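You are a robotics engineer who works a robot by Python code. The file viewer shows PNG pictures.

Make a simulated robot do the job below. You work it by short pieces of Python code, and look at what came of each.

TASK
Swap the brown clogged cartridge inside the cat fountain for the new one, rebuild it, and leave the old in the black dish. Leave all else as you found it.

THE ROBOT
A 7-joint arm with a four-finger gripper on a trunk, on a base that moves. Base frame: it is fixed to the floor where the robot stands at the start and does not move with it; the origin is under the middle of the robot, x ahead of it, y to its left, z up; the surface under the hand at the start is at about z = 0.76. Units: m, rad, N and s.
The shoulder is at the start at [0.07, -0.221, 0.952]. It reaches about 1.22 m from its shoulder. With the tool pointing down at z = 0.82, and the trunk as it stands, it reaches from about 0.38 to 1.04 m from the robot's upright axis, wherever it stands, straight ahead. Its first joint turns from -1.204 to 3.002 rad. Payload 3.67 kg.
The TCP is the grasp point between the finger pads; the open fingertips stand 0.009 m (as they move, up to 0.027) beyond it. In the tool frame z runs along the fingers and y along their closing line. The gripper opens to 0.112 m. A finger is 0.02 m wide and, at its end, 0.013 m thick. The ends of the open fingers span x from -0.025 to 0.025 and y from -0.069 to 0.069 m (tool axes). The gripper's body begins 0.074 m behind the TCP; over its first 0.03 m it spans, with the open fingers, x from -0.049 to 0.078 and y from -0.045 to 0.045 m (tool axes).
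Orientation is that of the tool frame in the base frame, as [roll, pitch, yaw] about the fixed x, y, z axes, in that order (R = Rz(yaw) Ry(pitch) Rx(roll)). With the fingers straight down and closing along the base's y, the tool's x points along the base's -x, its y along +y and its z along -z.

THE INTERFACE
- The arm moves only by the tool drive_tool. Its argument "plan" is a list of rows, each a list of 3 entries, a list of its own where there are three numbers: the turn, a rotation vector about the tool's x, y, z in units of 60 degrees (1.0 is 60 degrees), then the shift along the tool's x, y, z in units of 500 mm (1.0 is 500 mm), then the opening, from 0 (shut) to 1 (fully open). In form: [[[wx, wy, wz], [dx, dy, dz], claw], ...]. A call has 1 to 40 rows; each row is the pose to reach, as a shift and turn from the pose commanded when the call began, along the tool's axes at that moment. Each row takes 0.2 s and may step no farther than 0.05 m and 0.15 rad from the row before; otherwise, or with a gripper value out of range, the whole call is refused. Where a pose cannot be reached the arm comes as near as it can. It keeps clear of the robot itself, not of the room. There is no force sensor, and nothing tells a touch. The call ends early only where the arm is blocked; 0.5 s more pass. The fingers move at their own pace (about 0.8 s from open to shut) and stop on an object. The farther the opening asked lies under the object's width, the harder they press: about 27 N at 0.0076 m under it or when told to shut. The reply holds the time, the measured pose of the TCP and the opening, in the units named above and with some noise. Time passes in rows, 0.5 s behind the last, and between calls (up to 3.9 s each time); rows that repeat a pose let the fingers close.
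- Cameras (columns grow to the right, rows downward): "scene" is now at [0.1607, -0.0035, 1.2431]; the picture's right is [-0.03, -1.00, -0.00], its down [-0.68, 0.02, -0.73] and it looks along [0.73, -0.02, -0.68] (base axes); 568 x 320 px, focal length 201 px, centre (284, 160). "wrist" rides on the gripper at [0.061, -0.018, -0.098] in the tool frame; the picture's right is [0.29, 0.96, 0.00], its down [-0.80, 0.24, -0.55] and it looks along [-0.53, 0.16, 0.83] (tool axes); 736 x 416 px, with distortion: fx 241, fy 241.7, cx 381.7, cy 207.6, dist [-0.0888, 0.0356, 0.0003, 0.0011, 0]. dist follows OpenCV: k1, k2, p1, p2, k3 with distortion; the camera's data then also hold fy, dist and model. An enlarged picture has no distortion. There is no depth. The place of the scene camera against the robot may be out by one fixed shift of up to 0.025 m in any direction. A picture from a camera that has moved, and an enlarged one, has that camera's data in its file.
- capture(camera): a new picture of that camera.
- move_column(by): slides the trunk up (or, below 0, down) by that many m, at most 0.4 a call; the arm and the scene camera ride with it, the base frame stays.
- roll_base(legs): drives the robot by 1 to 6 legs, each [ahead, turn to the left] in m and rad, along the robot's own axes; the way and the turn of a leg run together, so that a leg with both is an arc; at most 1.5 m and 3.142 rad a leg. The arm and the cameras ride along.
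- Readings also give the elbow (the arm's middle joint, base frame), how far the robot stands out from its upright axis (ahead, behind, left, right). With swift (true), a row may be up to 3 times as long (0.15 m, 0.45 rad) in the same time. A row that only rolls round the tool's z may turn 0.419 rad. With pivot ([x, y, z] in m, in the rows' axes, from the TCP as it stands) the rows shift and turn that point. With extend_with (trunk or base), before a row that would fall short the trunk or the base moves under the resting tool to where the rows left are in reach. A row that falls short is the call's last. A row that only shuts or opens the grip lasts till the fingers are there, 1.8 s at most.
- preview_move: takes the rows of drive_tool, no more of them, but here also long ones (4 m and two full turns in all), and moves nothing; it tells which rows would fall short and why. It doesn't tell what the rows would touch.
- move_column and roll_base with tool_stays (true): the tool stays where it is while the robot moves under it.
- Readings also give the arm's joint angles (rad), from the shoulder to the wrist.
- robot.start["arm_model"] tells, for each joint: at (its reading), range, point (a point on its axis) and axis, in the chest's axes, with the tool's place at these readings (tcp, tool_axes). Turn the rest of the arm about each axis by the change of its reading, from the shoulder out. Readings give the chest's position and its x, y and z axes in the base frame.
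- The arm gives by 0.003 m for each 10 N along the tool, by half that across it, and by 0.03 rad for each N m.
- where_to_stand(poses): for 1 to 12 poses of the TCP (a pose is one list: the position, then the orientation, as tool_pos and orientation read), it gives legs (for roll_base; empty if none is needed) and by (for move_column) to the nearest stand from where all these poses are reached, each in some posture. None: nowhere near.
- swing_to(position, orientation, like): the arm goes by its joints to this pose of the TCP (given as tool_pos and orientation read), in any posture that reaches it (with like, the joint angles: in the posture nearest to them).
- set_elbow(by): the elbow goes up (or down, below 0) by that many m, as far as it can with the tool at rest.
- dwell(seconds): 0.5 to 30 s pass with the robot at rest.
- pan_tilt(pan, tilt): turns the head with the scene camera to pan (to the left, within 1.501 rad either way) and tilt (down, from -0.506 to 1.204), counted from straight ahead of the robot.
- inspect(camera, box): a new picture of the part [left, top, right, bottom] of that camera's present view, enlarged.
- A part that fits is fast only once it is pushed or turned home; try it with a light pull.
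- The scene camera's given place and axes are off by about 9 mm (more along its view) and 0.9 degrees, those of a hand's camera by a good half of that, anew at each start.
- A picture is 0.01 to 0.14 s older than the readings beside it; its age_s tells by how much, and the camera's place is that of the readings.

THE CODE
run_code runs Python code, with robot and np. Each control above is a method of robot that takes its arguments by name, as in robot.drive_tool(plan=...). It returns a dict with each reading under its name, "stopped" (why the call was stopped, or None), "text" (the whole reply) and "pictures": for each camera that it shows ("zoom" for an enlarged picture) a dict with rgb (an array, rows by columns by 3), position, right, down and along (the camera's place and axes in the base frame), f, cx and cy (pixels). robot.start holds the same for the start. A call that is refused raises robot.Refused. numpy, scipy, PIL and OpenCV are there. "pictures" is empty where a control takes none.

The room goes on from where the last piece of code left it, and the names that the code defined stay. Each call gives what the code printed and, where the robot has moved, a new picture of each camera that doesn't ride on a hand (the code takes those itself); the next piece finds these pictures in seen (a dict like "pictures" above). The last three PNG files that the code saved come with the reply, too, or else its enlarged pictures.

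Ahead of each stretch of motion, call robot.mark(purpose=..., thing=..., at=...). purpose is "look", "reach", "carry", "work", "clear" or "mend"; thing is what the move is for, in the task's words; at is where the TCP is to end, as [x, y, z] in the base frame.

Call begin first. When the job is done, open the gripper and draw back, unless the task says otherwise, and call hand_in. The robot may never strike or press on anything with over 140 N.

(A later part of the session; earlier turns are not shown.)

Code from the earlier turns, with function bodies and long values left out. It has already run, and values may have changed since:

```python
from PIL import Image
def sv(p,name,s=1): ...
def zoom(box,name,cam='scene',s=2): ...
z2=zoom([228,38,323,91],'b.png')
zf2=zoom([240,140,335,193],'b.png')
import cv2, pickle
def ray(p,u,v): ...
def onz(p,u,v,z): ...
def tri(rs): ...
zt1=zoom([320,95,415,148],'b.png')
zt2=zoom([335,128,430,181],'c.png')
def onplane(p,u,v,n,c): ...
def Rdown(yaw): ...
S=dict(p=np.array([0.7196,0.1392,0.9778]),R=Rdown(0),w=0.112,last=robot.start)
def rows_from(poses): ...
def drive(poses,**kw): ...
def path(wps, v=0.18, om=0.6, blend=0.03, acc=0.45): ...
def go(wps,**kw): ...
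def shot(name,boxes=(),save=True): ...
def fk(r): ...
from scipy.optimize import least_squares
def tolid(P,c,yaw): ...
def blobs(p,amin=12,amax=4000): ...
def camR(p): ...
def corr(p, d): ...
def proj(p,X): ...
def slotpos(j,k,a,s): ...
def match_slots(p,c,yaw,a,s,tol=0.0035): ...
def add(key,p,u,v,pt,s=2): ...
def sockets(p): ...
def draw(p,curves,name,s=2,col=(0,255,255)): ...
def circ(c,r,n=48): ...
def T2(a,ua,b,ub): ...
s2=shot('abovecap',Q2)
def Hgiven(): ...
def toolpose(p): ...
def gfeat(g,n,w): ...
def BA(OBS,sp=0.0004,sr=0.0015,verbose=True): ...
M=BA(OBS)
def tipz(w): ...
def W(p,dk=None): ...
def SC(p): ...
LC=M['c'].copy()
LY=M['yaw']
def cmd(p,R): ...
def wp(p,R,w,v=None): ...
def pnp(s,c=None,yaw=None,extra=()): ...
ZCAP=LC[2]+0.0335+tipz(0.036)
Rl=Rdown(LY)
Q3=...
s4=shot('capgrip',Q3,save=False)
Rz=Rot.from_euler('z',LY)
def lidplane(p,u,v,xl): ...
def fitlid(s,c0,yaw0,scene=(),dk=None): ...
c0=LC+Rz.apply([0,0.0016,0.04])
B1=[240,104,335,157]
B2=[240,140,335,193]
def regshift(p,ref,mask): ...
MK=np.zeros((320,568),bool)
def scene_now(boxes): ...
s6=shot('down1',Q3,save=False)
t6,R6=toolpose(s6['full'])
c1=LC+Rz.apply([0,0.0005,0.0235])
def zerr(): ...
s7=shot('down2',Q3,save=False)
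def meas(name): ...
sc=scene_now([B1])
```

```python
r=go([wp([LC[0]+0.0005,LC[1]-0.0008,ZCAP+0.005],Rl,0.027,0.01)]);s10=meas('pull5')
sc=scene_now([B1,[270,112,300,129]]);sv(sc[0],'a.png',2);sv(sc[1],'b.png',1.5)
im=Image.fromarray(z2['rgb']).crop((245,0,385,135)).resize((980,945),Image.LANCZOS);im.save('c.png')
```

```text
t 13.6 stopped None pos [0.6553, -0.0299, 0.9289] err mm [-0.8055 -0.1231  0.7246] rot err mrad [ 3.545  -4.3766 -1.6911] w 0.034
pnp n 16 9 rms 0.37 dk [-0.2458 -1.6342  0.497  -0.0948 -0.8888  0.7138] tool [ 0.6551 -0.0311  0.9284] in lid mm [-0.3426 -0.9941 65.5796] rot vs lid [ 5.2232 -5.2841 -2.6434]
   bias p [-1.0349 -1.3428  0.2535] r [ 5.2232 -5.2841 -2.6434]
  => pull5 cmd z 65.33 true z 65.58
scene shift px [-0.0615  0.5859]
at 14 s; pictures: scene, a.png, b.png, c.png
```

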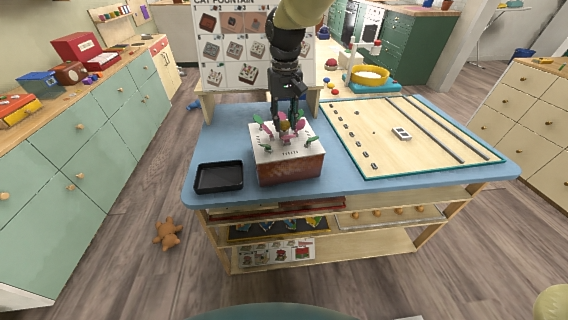

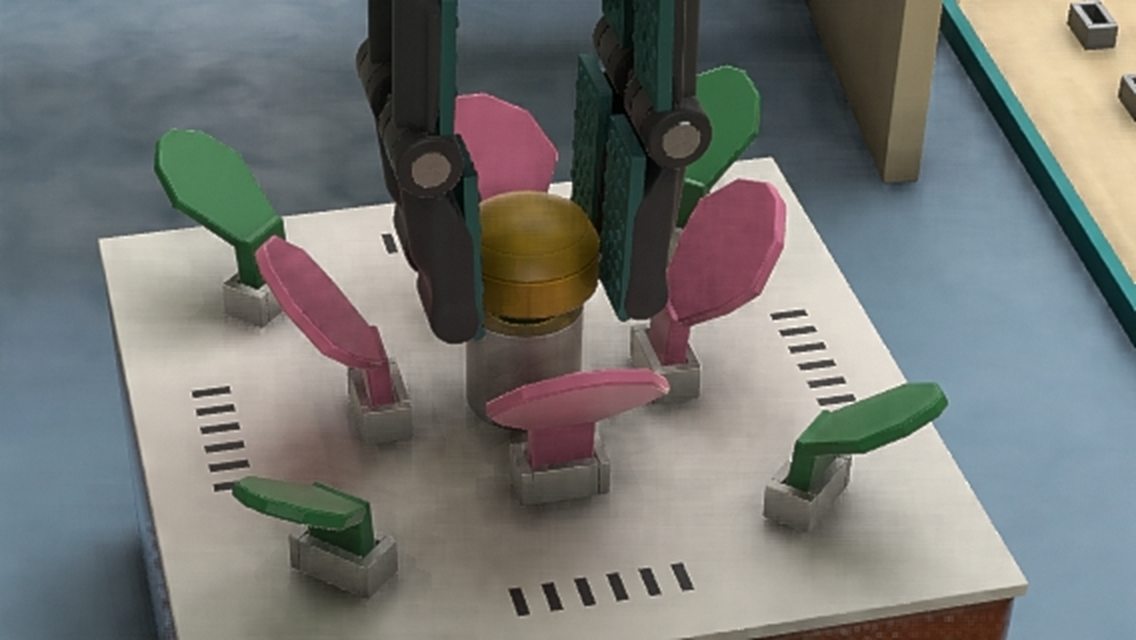

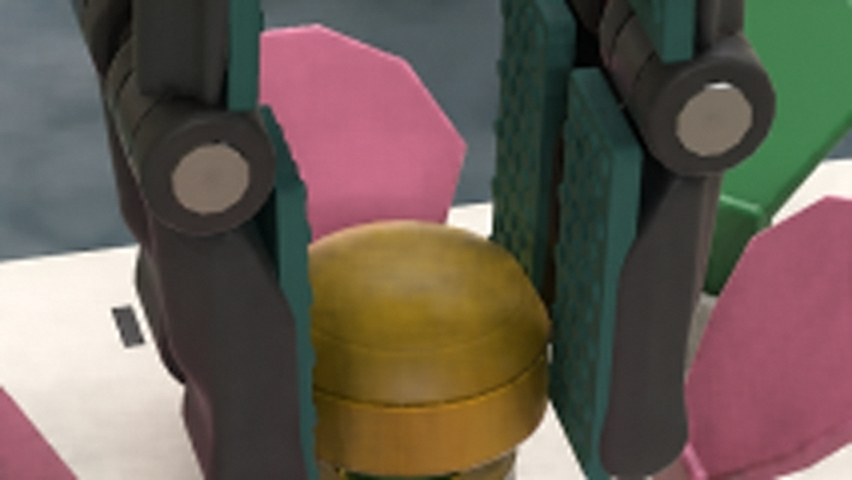

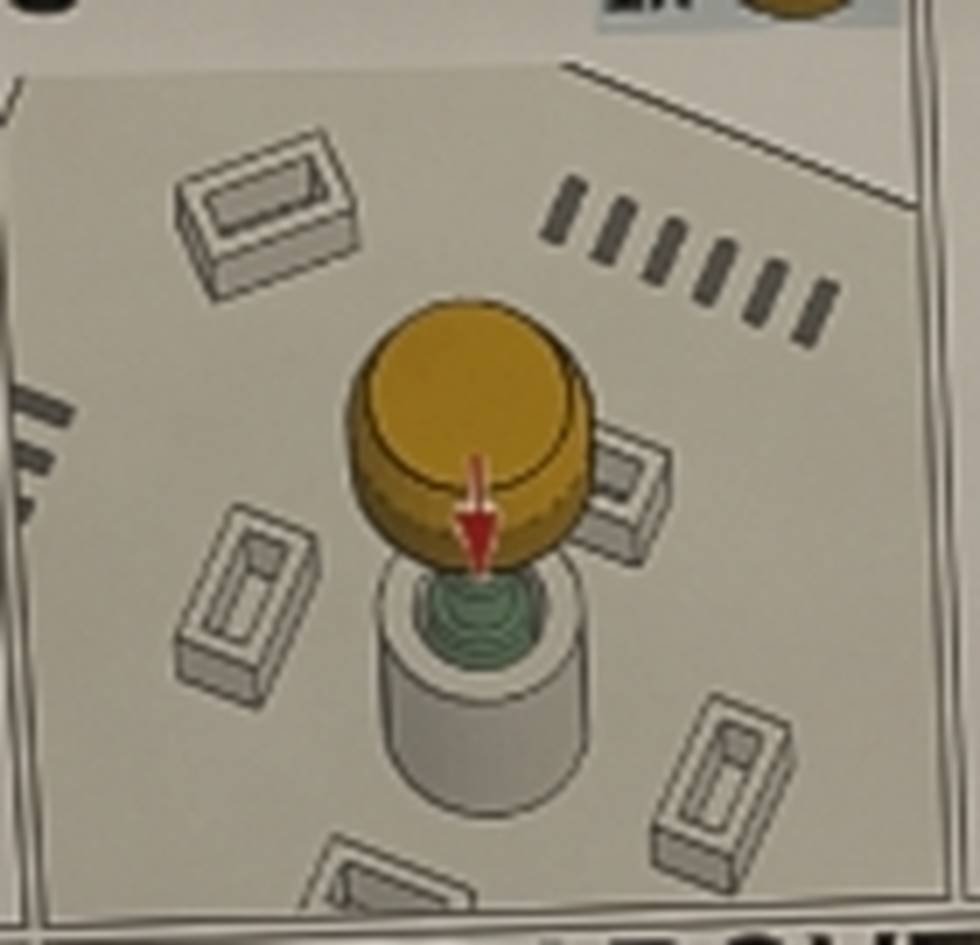

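```python
robot.mark(purpose='work',thing='yellow cap of the fountain, eased off by turning',at=[LC[0],LC[1],ZCAP])
PC=np.array([LC[0]+0.0005,LC[1],ZCAP])
r=go([wp(PC,Rl,0.027,0.015),wp(PC,Rdown(LY+0.09),0.027,0.015)],om=0.15,blend=0.001)
s11=meas('twist1')
sc=scene_now([B1,B2]);fitlid(dict(z=[]),LC,LY,scene=sc);sv(sc[1],'a.png',2)
a=s4['z'][5]['rgb'].astype(float);b=s11['z'][5]['rgb'].astype(float)
Image.fromarray(np.vstack([a[130:280,220:480],b[130:280,220:480]]).astype(np.uint8)).resize((1040,1200),Image.LANCZOS).save('b.png')
```

```text
t 14.9 stopped None pos [0.6551, -0.0276, 0.9233] err mm [-1.0055  1.3769  0.1246] rot err mrad [-0.952  -2.3728 -4.6992] w 0.034
pnp n 16 8 rms 0.42 dk [-1.6641 -0.4146 -0.8247 -0.6705 -2.3976  1.5772] tool [ 0.6551 -0.0296  0.9238] in lid mm [ 0.0104  0.5057 60.9483] rot vs lid [-0.3439 -0.9254 84.6389]
   bias p [-0.9919 -0.6026  0.6222] r [-0.3018 -0.9396 -5.3611]
  => twist1 cmd z 60.33 true z 60.95
scene shift px [-0.1966  0.5183]
lid fit n 21 rms 0.09 c [ 0.6554 -0.0297  0.8627] vs home mm [ 0.2982  0.2985 -0.1597] rot [-0.1334  0.1298  0.2607]
at 15 s; pictures: scene, a.png, b.png
```

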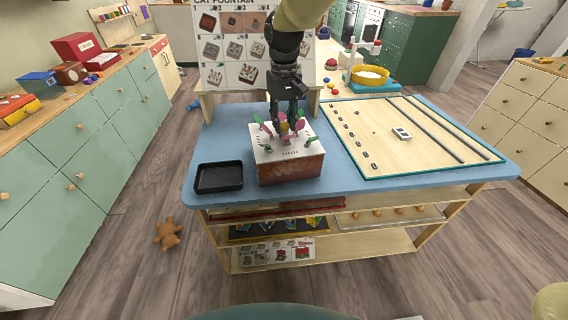

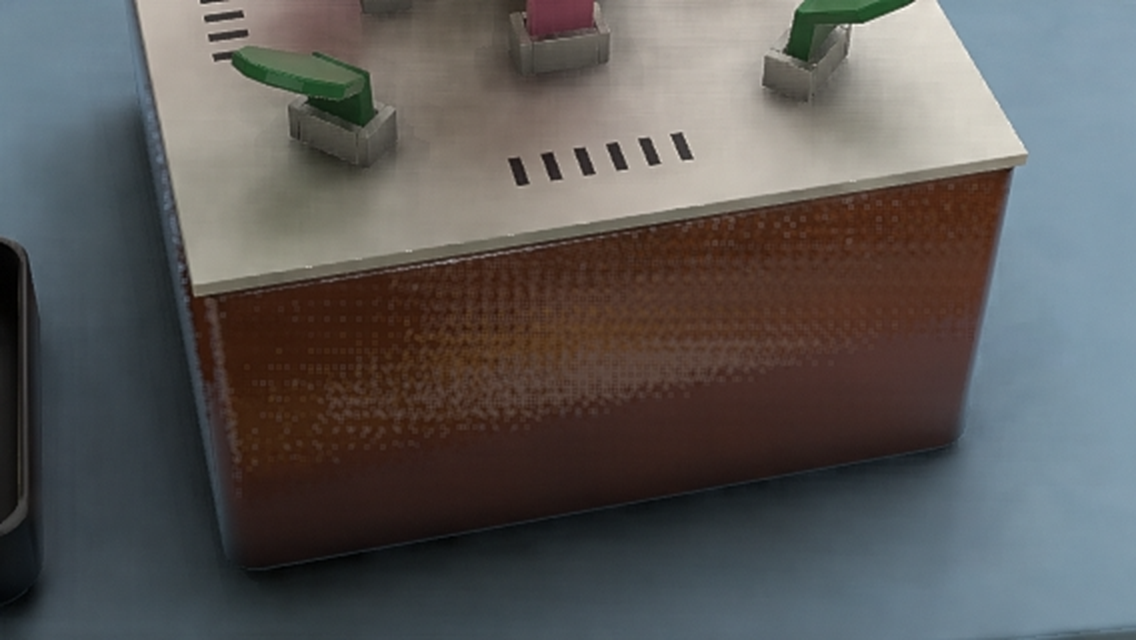

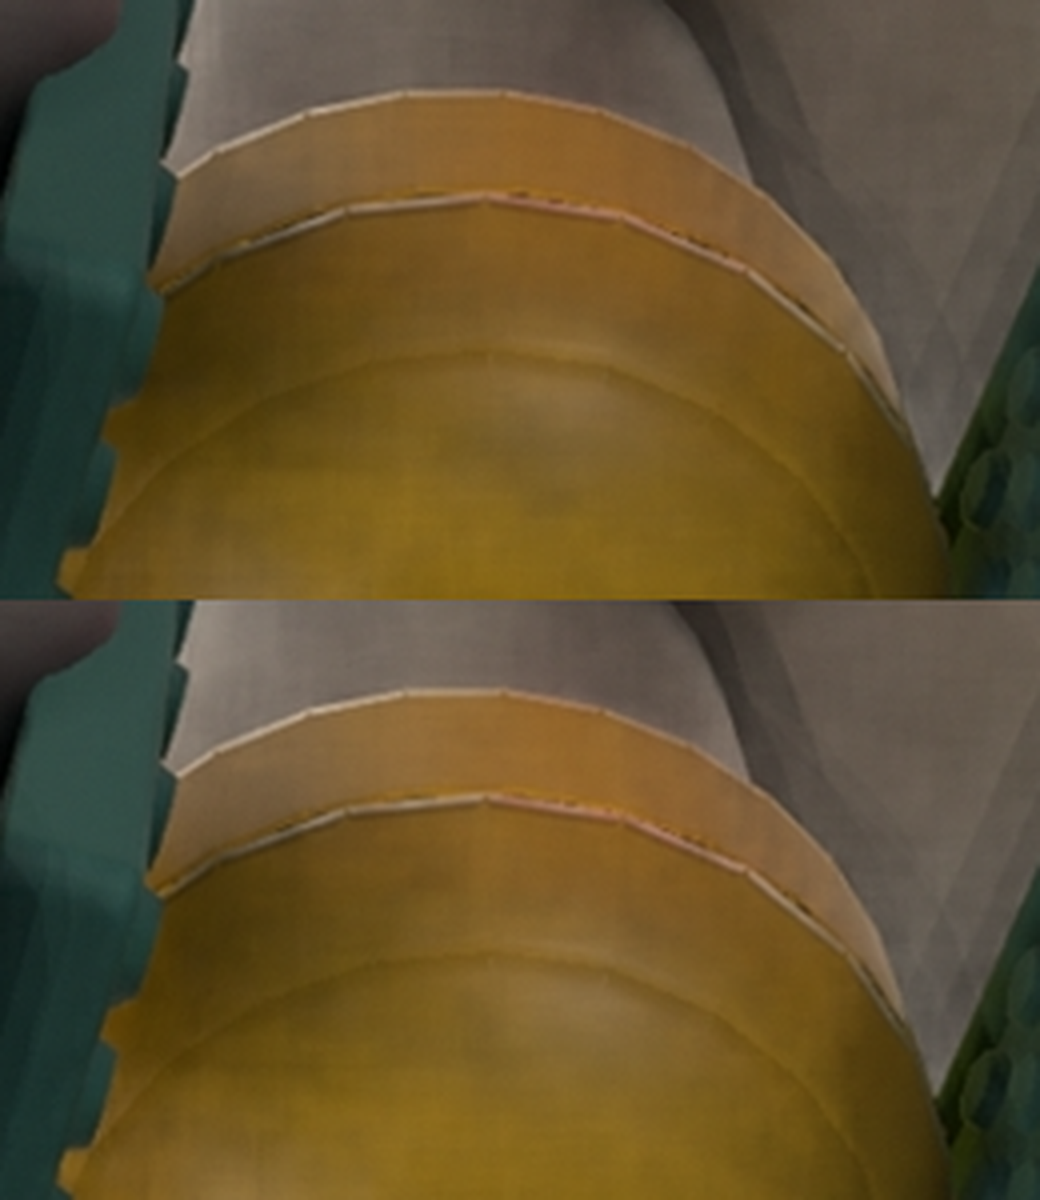

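```python
r=go([wp(PC,Rdown(LY+0.22),0.027,0.015)],om=0.2,blend=0.001)
s12=meas('twist2')
sc=scene_now([B1,B2]);fitlid(dict(z=[]),LC,LY,scene=sc);sv(sc[0],'a.png',2)
b=s12['z'][5]['rgb'].astype(float)
Image.fromarray(np.vstack([a[130:280,220:480],b[130:280,220:480]]).astype(np.uint8)).resize((780,900),Image.LANCZOS).save('b.png')
```

```text
t 16.0 stopped None pos [0.6572, -0.028, 0.923] err mm [ 1.0945  0.9769 -0.1754] rot err mrad [-0.0385  1.0791 -1.6978] w 0.034
pnp n 14 9 rms 0.29 dk [-0.0153  0.2574 -0.9321 -0.2132 -1.7508  2.3381] tool [ 0.6556 -0.0296  0.9239] in lid mm [ 0.4787  0.3729 61.0352] rot vs lid [  0.5132   1.0106 217.6657]
   bias p [-0.5064 -0.6381  0.7091] r [ 0.3983  1.0587 -2.3343]
  => twist2 cmd z 60.33 true z 61.04
scene shift px [-0.3869 -0.5617]
lid fit n 21 rms 0.1 c [ 0.6552 -0.0297  0.8634] vs home mm [0.0484 0.3585 0.5617] rot [-0.353   1.1557  0.1183]
at 16 s; pictures: scene, a.png, b.png
```

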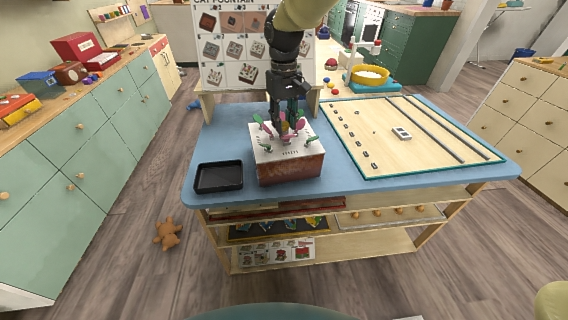

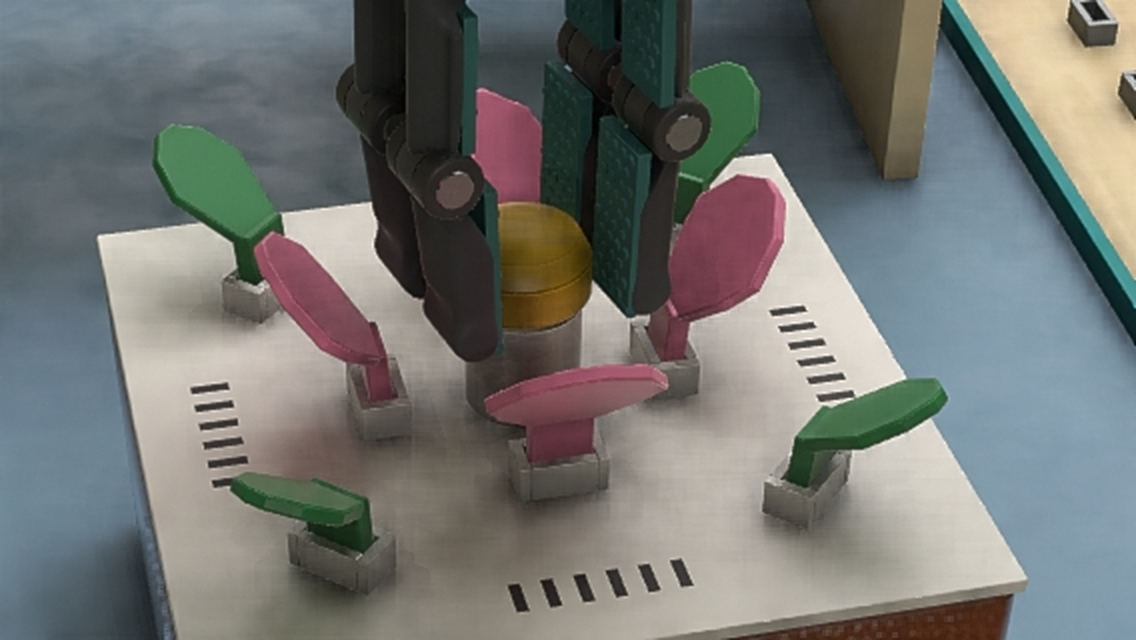

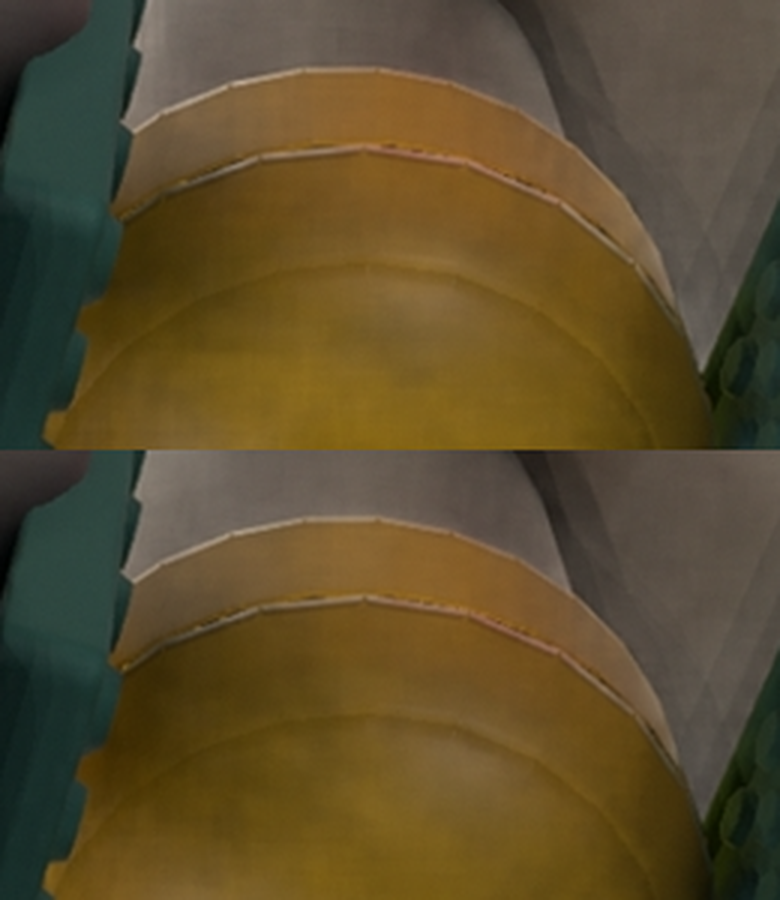

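```python
sc=scene_now([B1,B2]);fitlid(dict(z=[]),LC,LY,scene=sc)
robot.mark(purpose='work',thing='yellow cap of the fountain',at=[PC[0],PC[1],ZCAP+0.015])
r=go([wp(PC+[0,-0.0005,0.015],Rdown(LY+0.22),0.027,0.025)],blend=0.001)
s13=meas('lift15')
sc=scene_now([B1,B2]);fitlid(dict(z=[]),LC,LY,scene=sc);sv(sc[0],'a.png',2)
```

```text
scene shift px [-0.3882 -0.5788]
lid fit n 21 rms 0.1 c [ 0.6552 -0.0297  0.8634] vs home mm [0.0399 0.3598 0.5566] rot [-0.3478  1.1733  0.1336]
t 17.2 stopped None pos [0.6561, -0.0308, 0.9376] err mm [-0.0055 -1.3231 -0.5754] rot err mrad [0.3712 0.1678 2.3024] w 0.034
pnp n 18 11 rms 0.3 dk [-0.1138 -1.4003  0.677  -0.0201 -0.7853  0.2209] tool [ 0.6553 -0.0315  0.9374] in lid mm [-0.2296 -1.4074 74.5927] rot vs lid [  1.7883  -0.3371 221.1849]
   bias p [-0.8407 -2.0247 -0.7334] r [ 1.8108 -0.1385  1.185 ]
  => lift15 cmd z 75.33 true z 74.59
scene shift px [-0.1398 -0.424 ]
lid fit n 22 rms 0.1 c [ 0.6551 -0.0298  0.8635] vs home mm [-0.0236  0.3068  0.6598] rot [-0.0755  1.0255  0.1258]
at 17 s; pictures: scene, a.png
```

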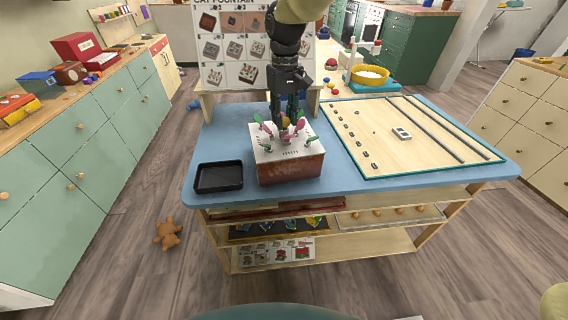

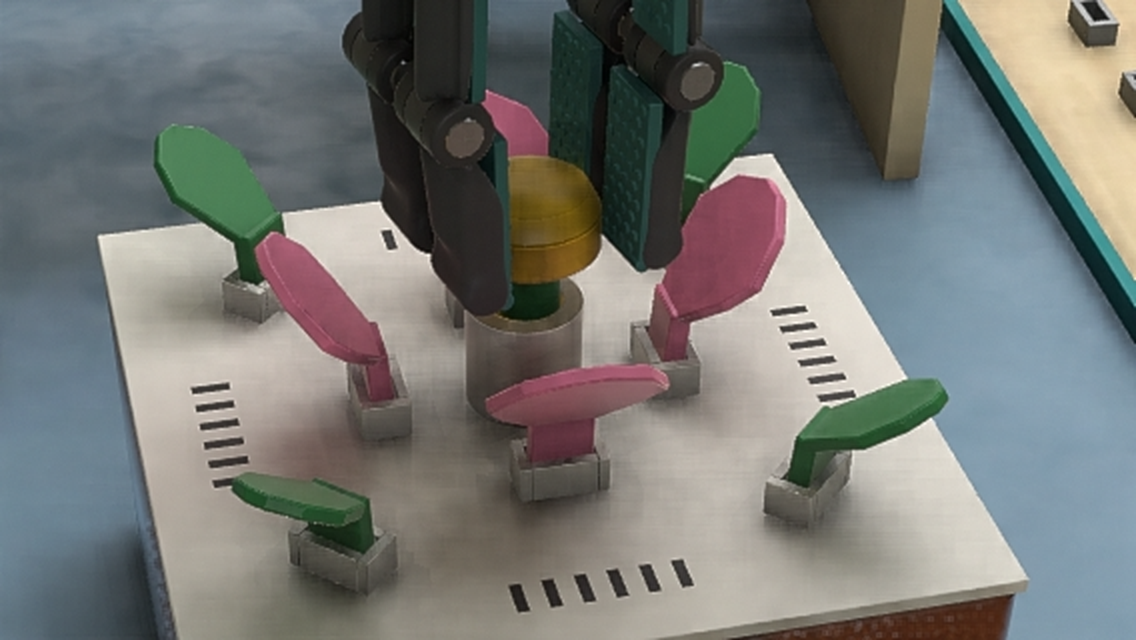

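```python
MK=np.zeros((320,568),np.uint8)
cv2.polylines(MK,[np.array([[97,200],[111,268],[116,281],[128,284],[300,252],[474,222],[482,215],[497,140]],np.int32)],False,1,7);MK[120:300,3:30]=1;MK=MK>0
r=go([wp(PC+[0,0,0.027],Rdown(LY+0.22),0.027,0.025)],blend=0.001)
s14=shot('lift27',Q3,save=False)
sc=scene_now([B1,B2]);sv(sc[0],'a.png',2);sv(sc[1],'b.png',2)
```

```text
t 18.2 stopped None pos [0.6554, -0.0309, 0.9485] err mm [-0.7055 -1.9231 -1.6754] rot err mrad [-0.4504  1.9907  0.302 ] w 0.034
scene shift px [-0.1367 -0.7147]
at 18 s; pictures: scene, a.png, b.png
```

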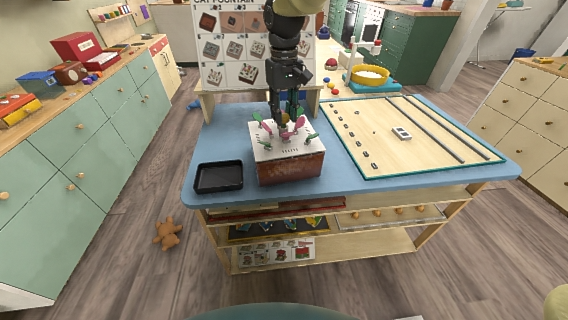

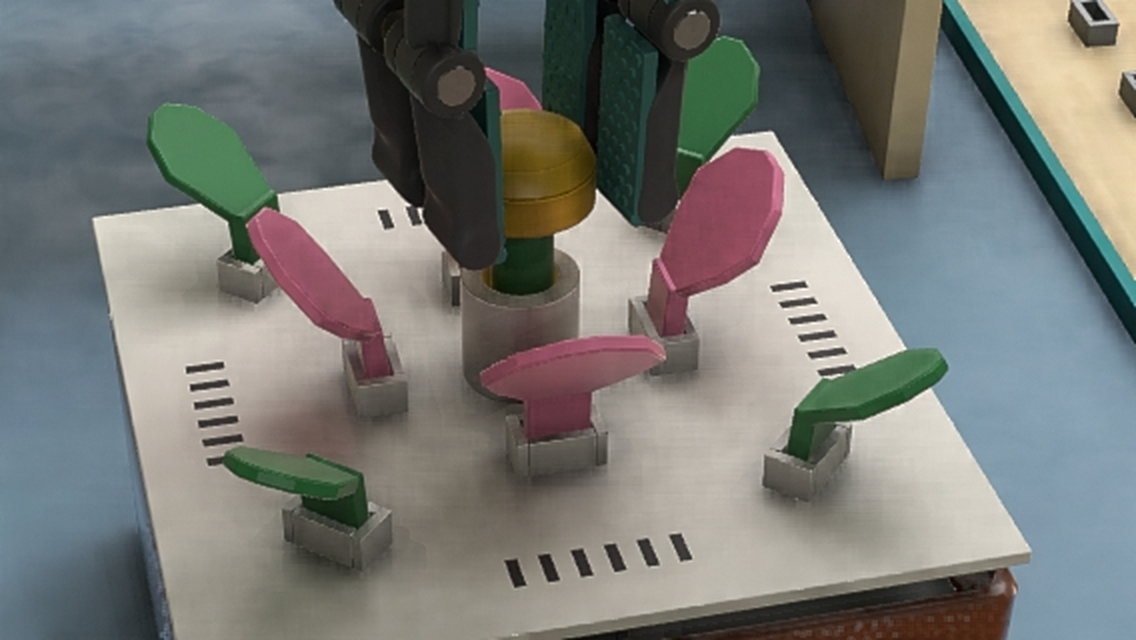

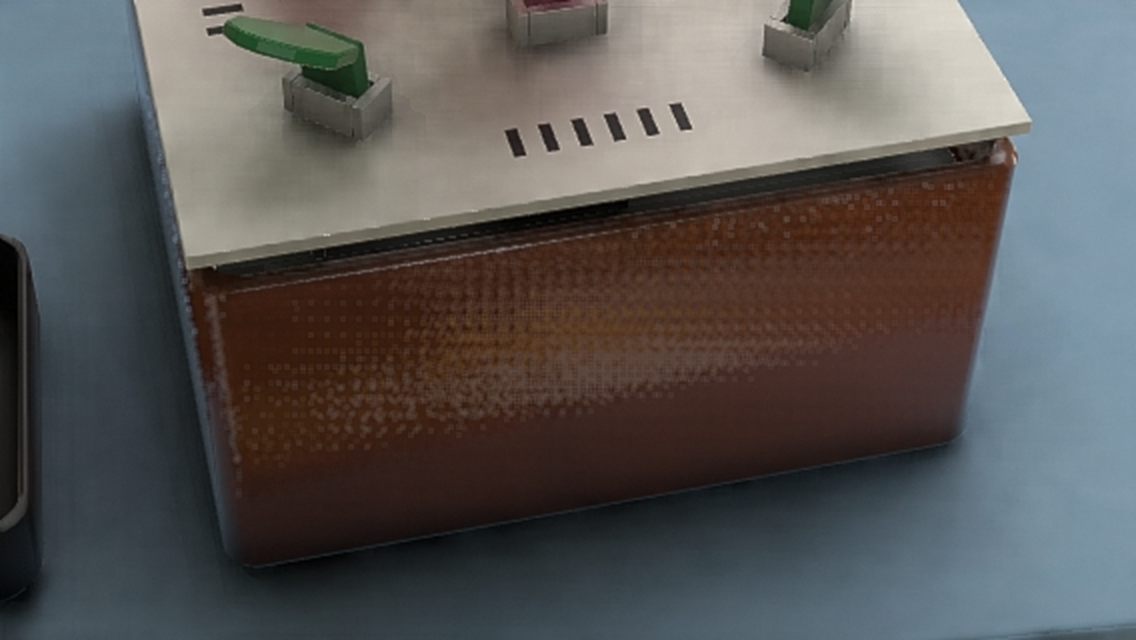

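```python
robot.mark(purpose='look',thing='pump under the filter tray',at=[PC[0],PC[1],ZCAP+0.064])
r=go([wp(PC+[0,0.0005,0.064],Rdown(LY+0.22),0.027,0.05)],blend=0.001)
s15=shot('lift64',Q3,save=False)
sc=scene_now([[240,88,335,141],[240,130,335,183],[265,143,305,166]]);sv(sc[0],'a.png',2);sv(sc[1],'b.png',2);sv(sc[2],'c.png',2)
fitlid(dict(z=[]),LC+[0,0,0.0445],LY,scene=sc[:2])
```

```text
t 19.8 stopped None pos [0.6555, -0.0287, 0.9873] err mm [-0.6055 -0.2231  0.1246] rot err mrad [0.3714 0.1674 0.3024] w 0.034
scene shift px [-0.1827 -0.8152]
Traceback (most recent call last):
  File "code36", line 6, in <module>
    fitlid(dict(z=[]),LC+[0,0,0.0445],LY,scene=sc[:2])
    ~~~~~~^^^^^^^^^^^^^^^^^^^^^^^^^^^^^^^^^^^^^^^^^^^^
  File "code27", line 16, in fitlid
    sol=least_squares(res,np.r_[c0,0,0,0],x_scale=0.001,loss='soft_l1')
  File "code27", line 15, in res
    return np.concatenate([(proj(p,x[:3]+R.apply(X))[0]-[u,v])/0.5 for p,u,v,X in ob])
           ~~~~~~~~~~~~~~^^^^^^^^^^^^^^^^^^^^^^^^^^^^^^^^^^^^^^^^^^^^^^^^^^^^^^^^^^^^^
ValueError: need at least one array to concatenate
at 20 s; pictures: scene, a.png, b.png, c.png
```

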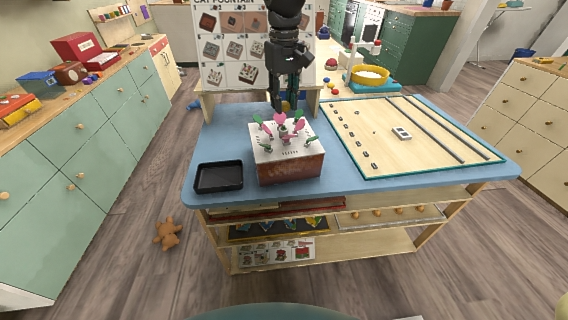

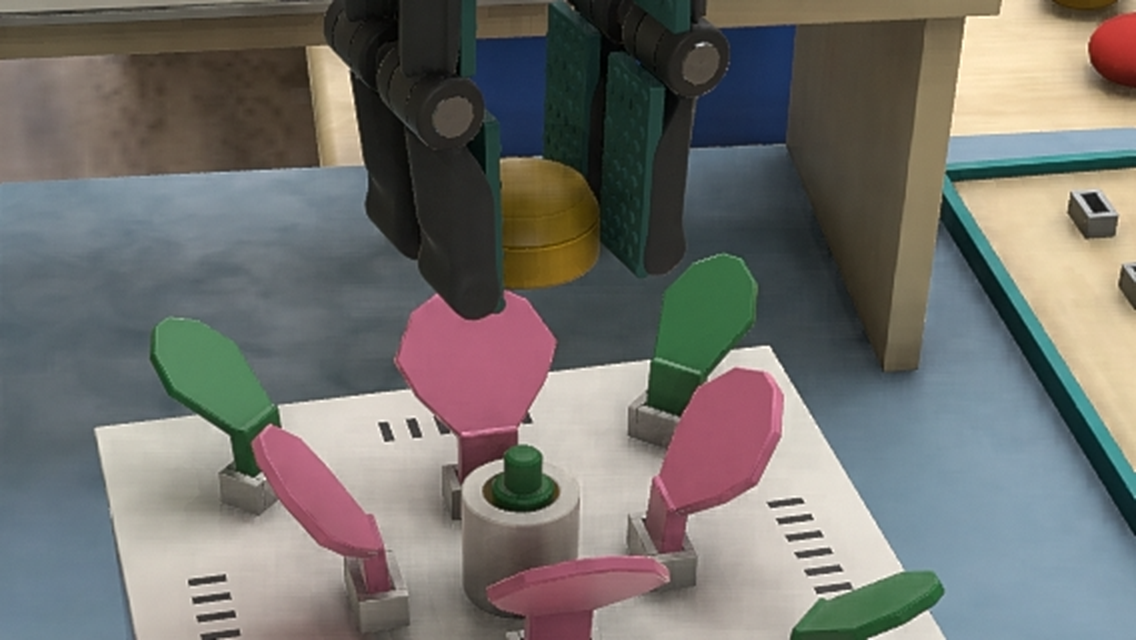

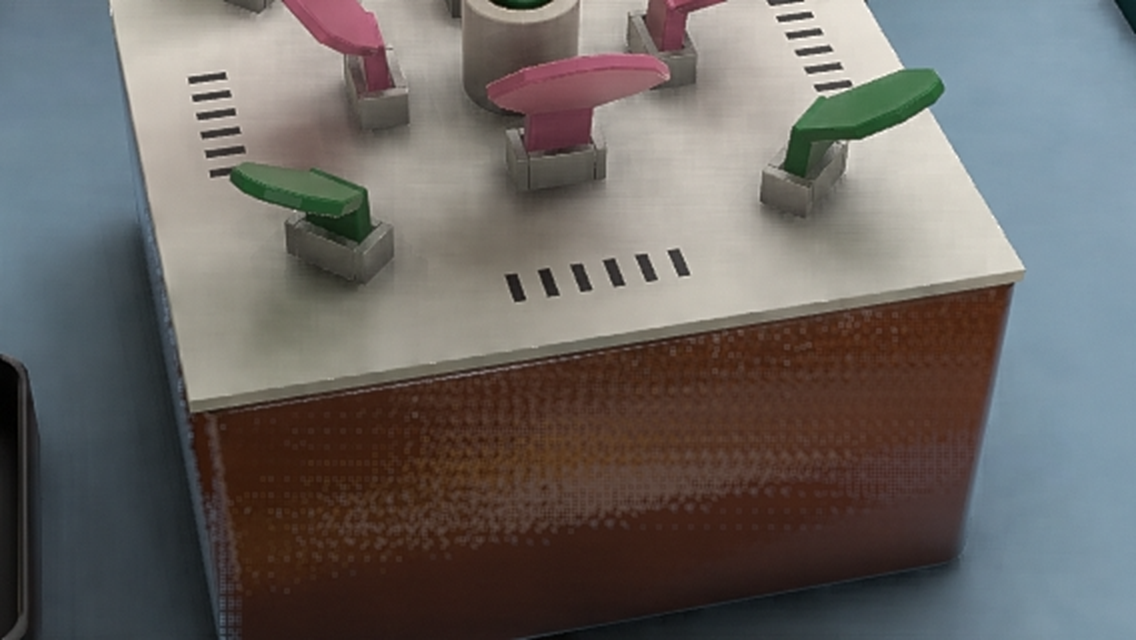

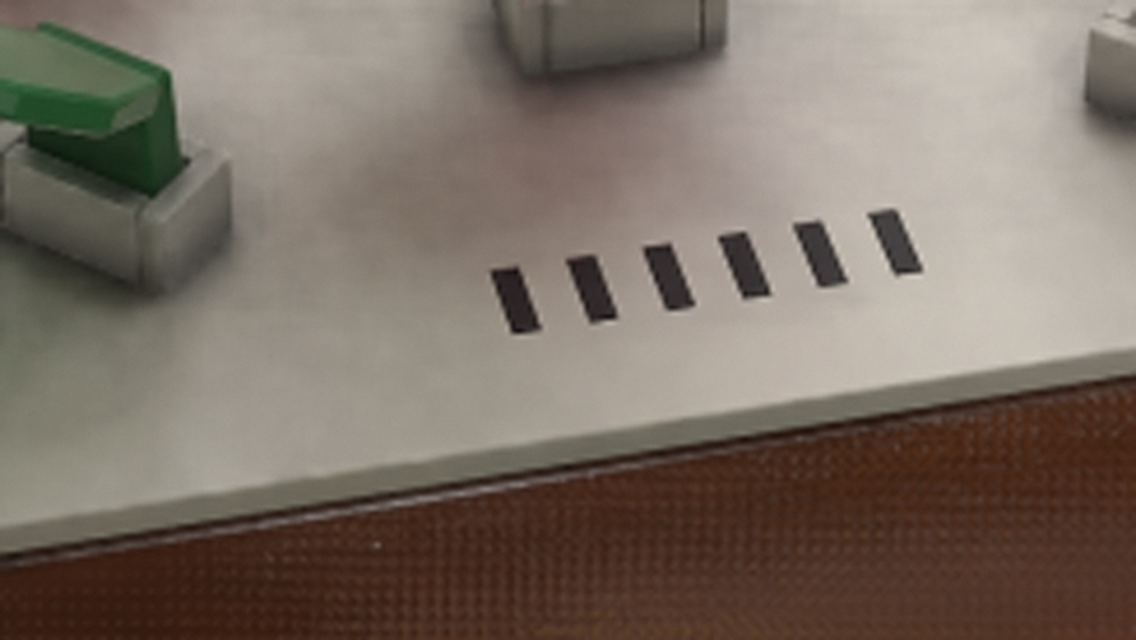

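```python
sc=scene_now([B1,[268,116,300,134]])
LC2,RL2=fitlid(dict(z=[]),LC,LY,scene=sc[:1]);LY2=RL2.as_euler('xyz')[2]
zz=robot.inspect(camera='wrist',box=[320,85,443,155])['pictures']['zoom']
t,R=pnp(s15,LC2,LY2)
zzc=W(zz,s15['dk'])
cur=[circ(LC2+[0,0,0.030],0.015),circ(LC2+[0,0,0.030],0.01),circ(LC2+[0,0,0.032],0.008),circ(LC2+[0,0,0.042],0.005)]
draw(SC(sc[1]),cur,'a.png');draw(zzc,cur,'b.png');sv(s15['full'],'c.png',2)
```

```text
scene shift px [-0.1912 -0.803 ]
lid fit n 17 rms 0.12 c [ 0.655  -0.029   0.8632] vs home mm [-0.0105  1.1522  0.3889] rot [-0.0813  1.8731  0.3988]
pnp n 18 9 rms 0.21 dk [ 0.539   0.0002 -0.68    0.0381 -0.3659  1.104 ] tool [ 0.6549 -0.0294  0.9882] in lid mm [ -0.1365  -0.4743 124.9462] rot vs lid [  1.6575  -1.1278 220.8143]
   bias p [-1.1807 -0.9657  1.009 ] r [ 1.7675 -0.9375  1.2135]
at 20 s; pictures: a.png, b.png, c.png
```

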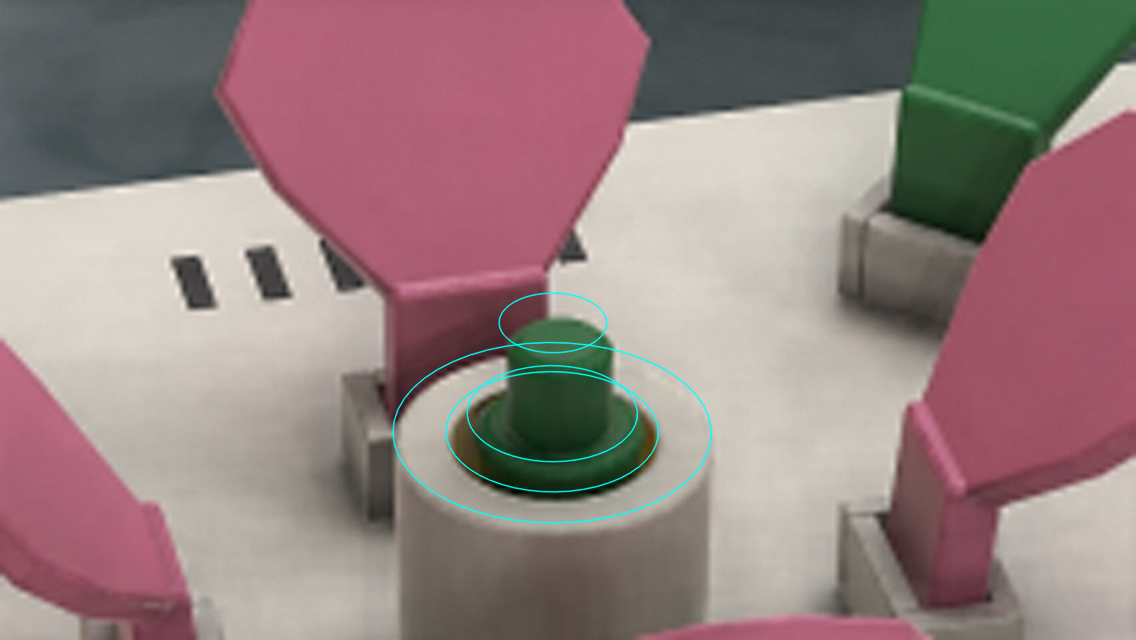

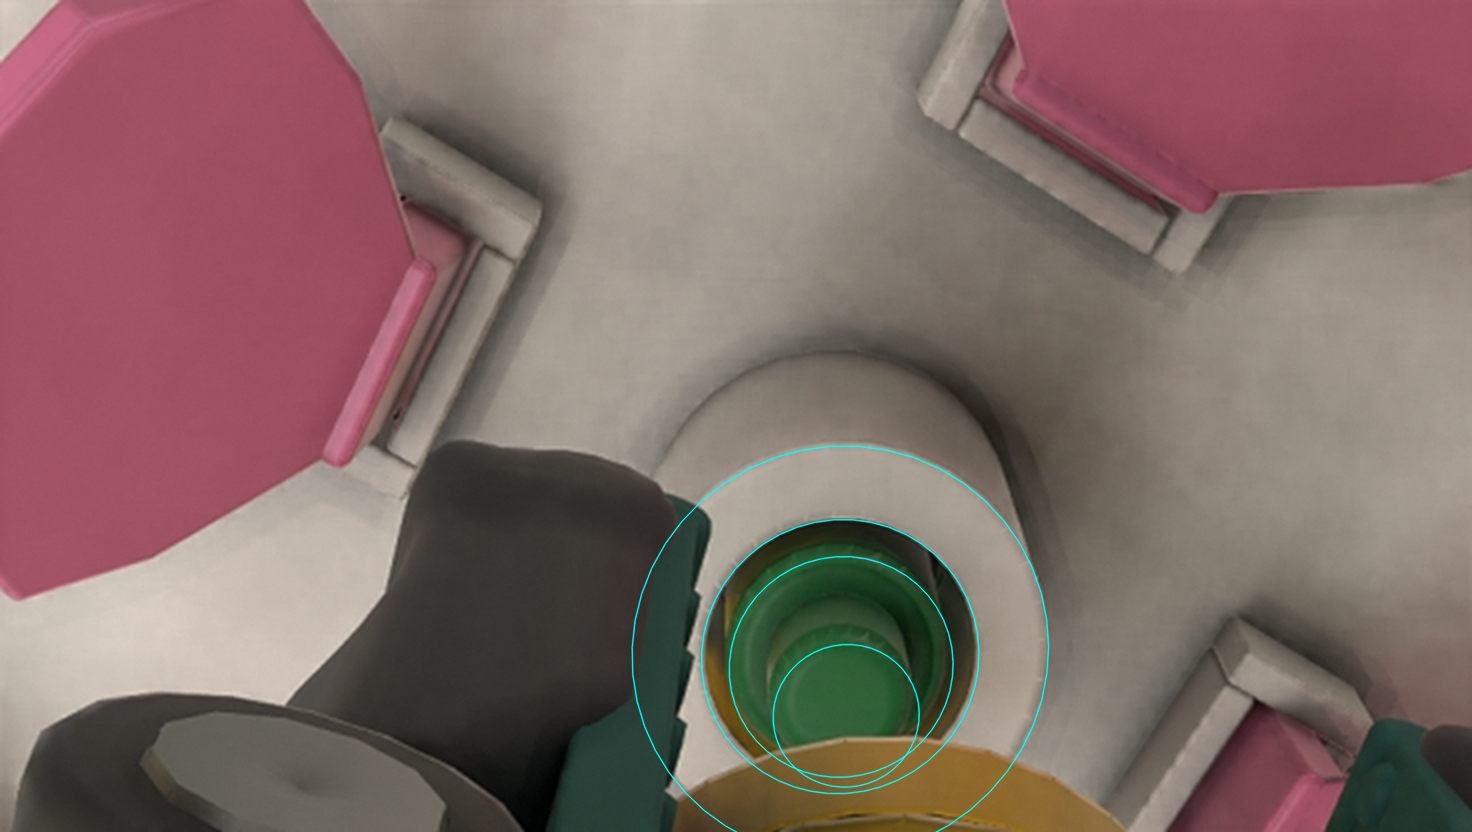

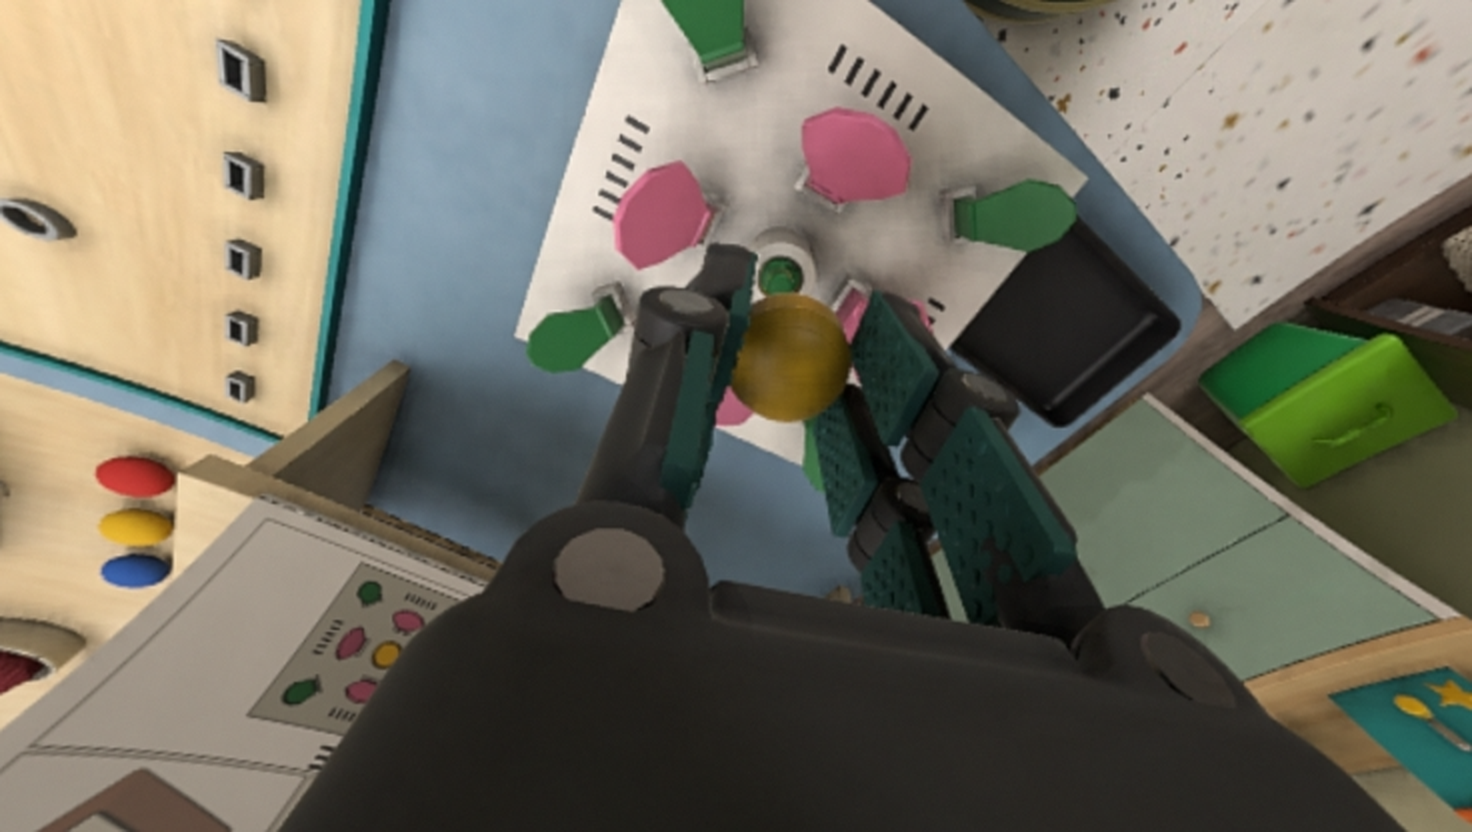

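```python
def vert(p,top,bot,ztop):
    X=onz(p,top[0]/2-.25,top[1]/2-.25,ztop);o,d=ray(p,bot[0]/2-.25,bot[1]/2-.25)
    t=((X[:2]-o[:2])@d[:2])/(d[:2]@d[:2]);return X,(o+t*d)
w27=W(s2['z'][7],M['dk'][2]);w28=W(s2['z'][8],M['dk'][2])
print(vert(w27,(763,367),(803,366),0.7757));print(vert(w27,(815,661),(849,654),0.7757));print(vert(w28,(864,209),(894,195),0.7757))
t2=SC(zt2);t1=SC(zt1)
print(vert(t2,(472,474),(465,501),0.7757));print(vert(t2,(515,468),(506,494),0.7757))
for zt in (0.776,0.779,0.782):
    print(zt,[vert(t1,a,b,zt)[1][2].round(4) for a,b in [((990,516),(974,553)),((1105,504),(1086,541)),((867,394),(853,430))]])
    cs=np.array([onz(t1,u/2-.25,v/2-.25,zt) for u,v in [(867,394),(980,383),(1105,504),(990,516)]]);print(cs.mean(0),[np.linalg.norm(cs[i]-cs[(i+1)%4]).round(4) for i in range(4)],np.arctan2(*(cs[0]+cs[1]-cs[2]-cs[3])[[1,0]]))
zr1=zoom([400,130,495,183],'a.png');zr2=zoom([370,88,465,141],'b.png');zr3=zoom([440,125,535,178],'c.png')
```

```text
(array([ 0.7411, -0.3039,  0.7757]), array([ 0.7411, -0.3039,  0.7662]))
(array([ 0.8001, -0.2958,  0.7757]), array([ 0.8003, -0.2956,  0.7667]))
(array([ 0.8596, -0.2875,  0.7757]), array([ 0.8595, -0.2876,  0.7665]))
(array([ 0.5997, -0.3239,  0.7757]), array([ 0.599 , -0.3248,  0.7658]))
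(array([ 0.6017, -0.3365,  0.7757]), array([ 0.6013, -0.3371,  0.766 ]))
0.776 [np.float64(0.7614), np.float64(0.7612), np.float64(0.7614)]
[ 0.7931 -0.507   0.776 ] [np.float64(0.0425), np.float64(0.0706), np.float64(0.0409), np.float64(0.0706)] 0.12738054617990205
0.779 [np.float64(0.7645), np.float64(0.7643), np.float64(0.7645)]
[ 0.7889 -0.5038  0.779 ] [np.float64(0.0423), np.float64(0.0702), np.float64(0.0406), np.float64(0.0701)] 0.12738054617990155
0.782 [np.float64(0.7676), np.float64(0.7674), np.float64(0.7676)]
[ 0.7847 -0.5006  0.782 ] [np.float64(0.042), np.float64(0.0697), np.float64(0.0403), np.float64(0.0697)] 0.12738054617990144
at 20 s; pictures: a.png, b.png, c.png
```

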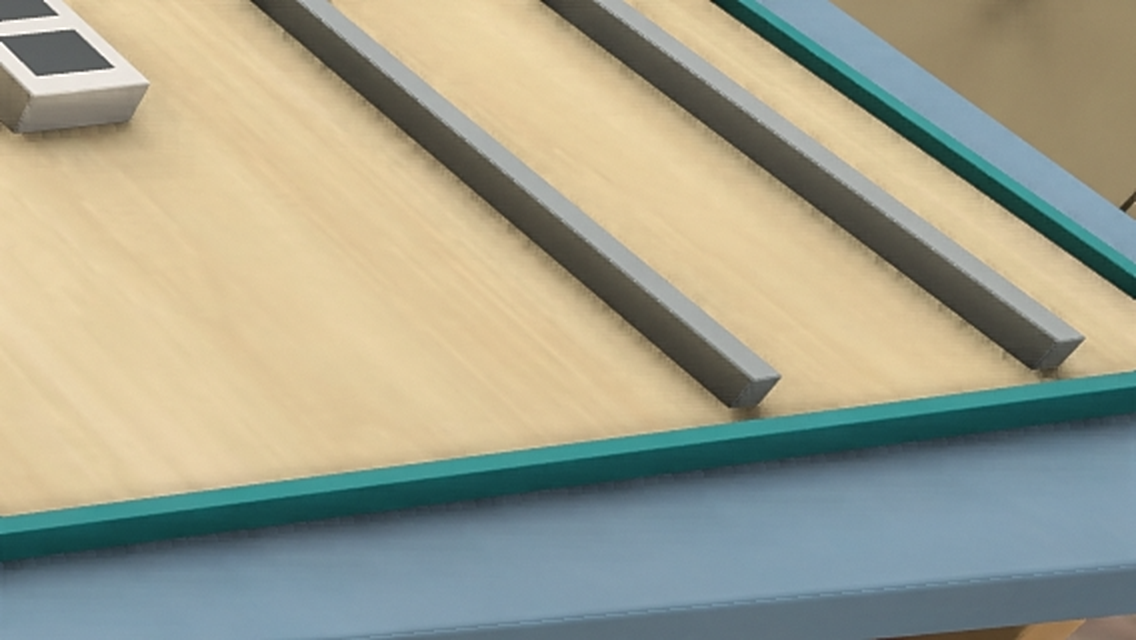

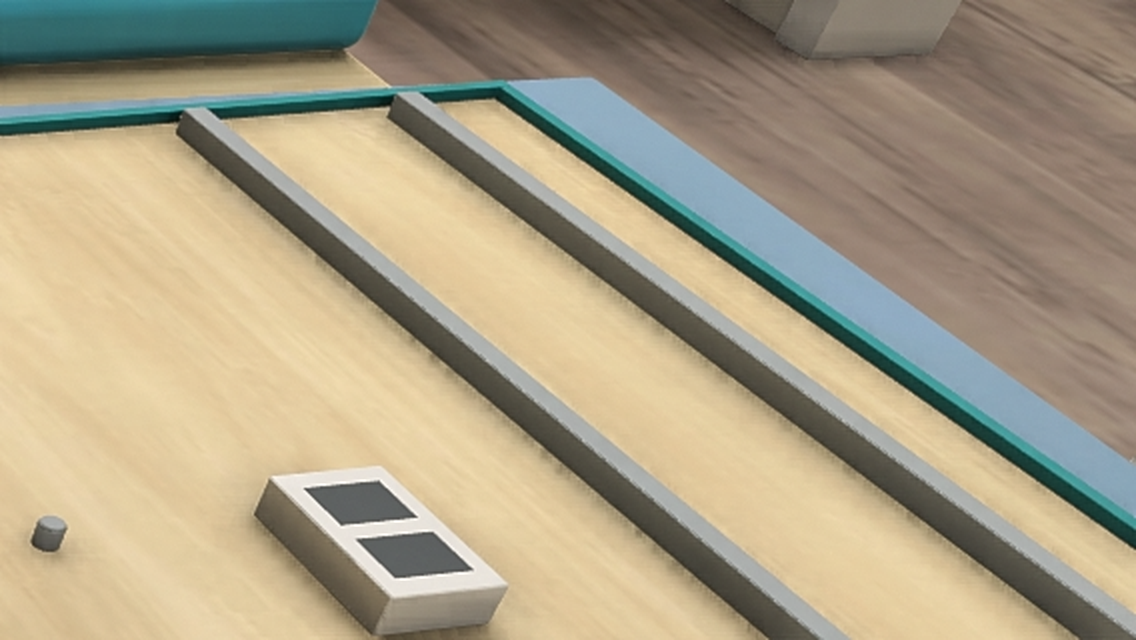

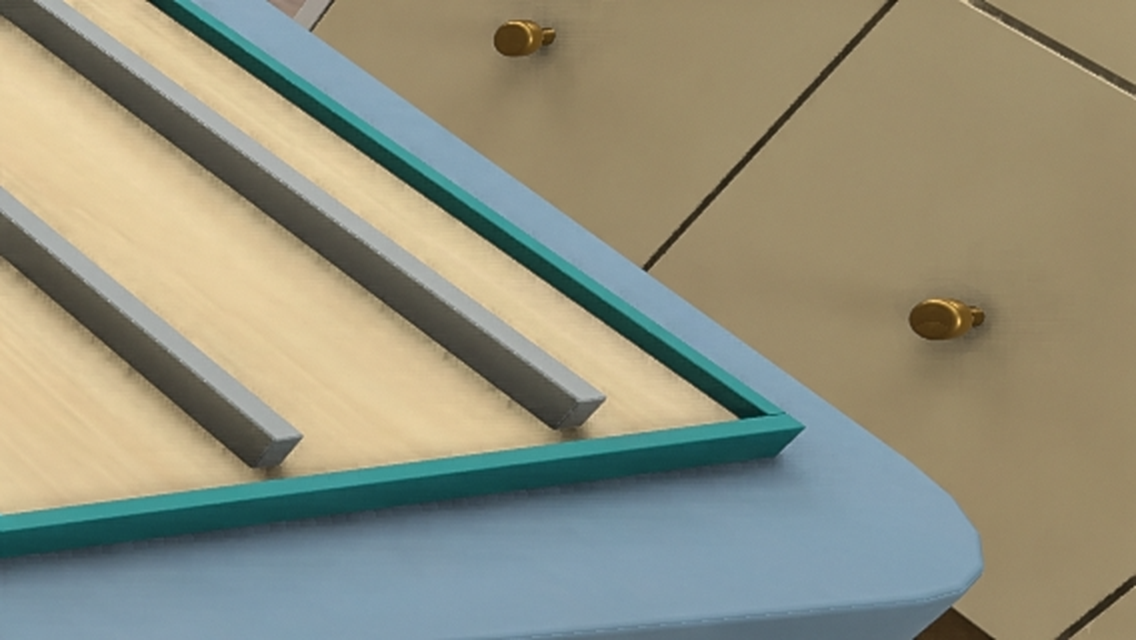

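```python
r1=SC(zr1);r2=SC(zr2)
print(vert(r1,(755,380),(731,408),0.779),vert(r1,(1061,342),(1036,369),0.779))
RA=[onz(r1,767/2,379/2,0.779),onz(r1,1072/2,340/2,0.779),onz(r2,196/2,110/2,0.779),onz(r2,408/2,93/2,0.779)];print(np.array(RA))
print('rim',onz(SC(zr3),742/2,417/2,0.766),vert(SC(zr3),(804,427),(776,457),0.774))
BIAS=dict(p=np.array([-0.0007,-0.001,0.0]),r=np.zeros(3))
PCAP=np.array([0.665,-0.395,0.7955]);RC=Rdown(LY)
robot.mark(purpose='carry',thing='yellow cap, to the parts tray',at=PCAP.tolist())
r=go([wp([0.657,-0.17,0.985],Rdown(LY+0.12),0.027,0.2),wp(PCAP+[0,0,0.07],RC,0.027,0.2),wp(PCAP+[0,0,0.015],RC,0.027,0.1),wp(PCAP,RC,0.027,0.03)],blend=0.04)
s16=shot('capdown',Q3);print(toolpose(s16['full'])[0],(toolpose(s16['full'])[1]*RC.inv()).as_rotvec()*1000)
zoom([355,125,450,178],'a.png');
```

```text
(array([ 0.6155, -0.6292,  0.779 ]), array([ 0.6155, -0.6292,  0.7681])) (array([ 0.6287, -0.728 ,  0.779 ]), array([ 0.6286, -0.7281,  0.7686]))
[[ 0.6156 -0.6329  0.779 ]
 [ 0.6293 -0.7318  0.779 ]
 [ 1.0951 -0.5665  0.779 ]
 [ 1.1095 -0.6652  0.779 ]]
rim [ 0.6346 -0.79    0.766 ] (array([ 0.622 , -0.7911,  0.774 ]), array([ 0.6215, -0.7914,  0.7626]))
t 23.6 stopped None pos [0.6648, -0.3938, 0.7957] err mm [-0.9  0.2  0.2] rot err mrad [ 2.7127  4.642  -0.7048] w 0.034
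[ 0.665  -0.3935  0.7954] [ 4.1987  1.7099 -0.4557]
at 24 s; pictures: scene, w.png, a.png
```

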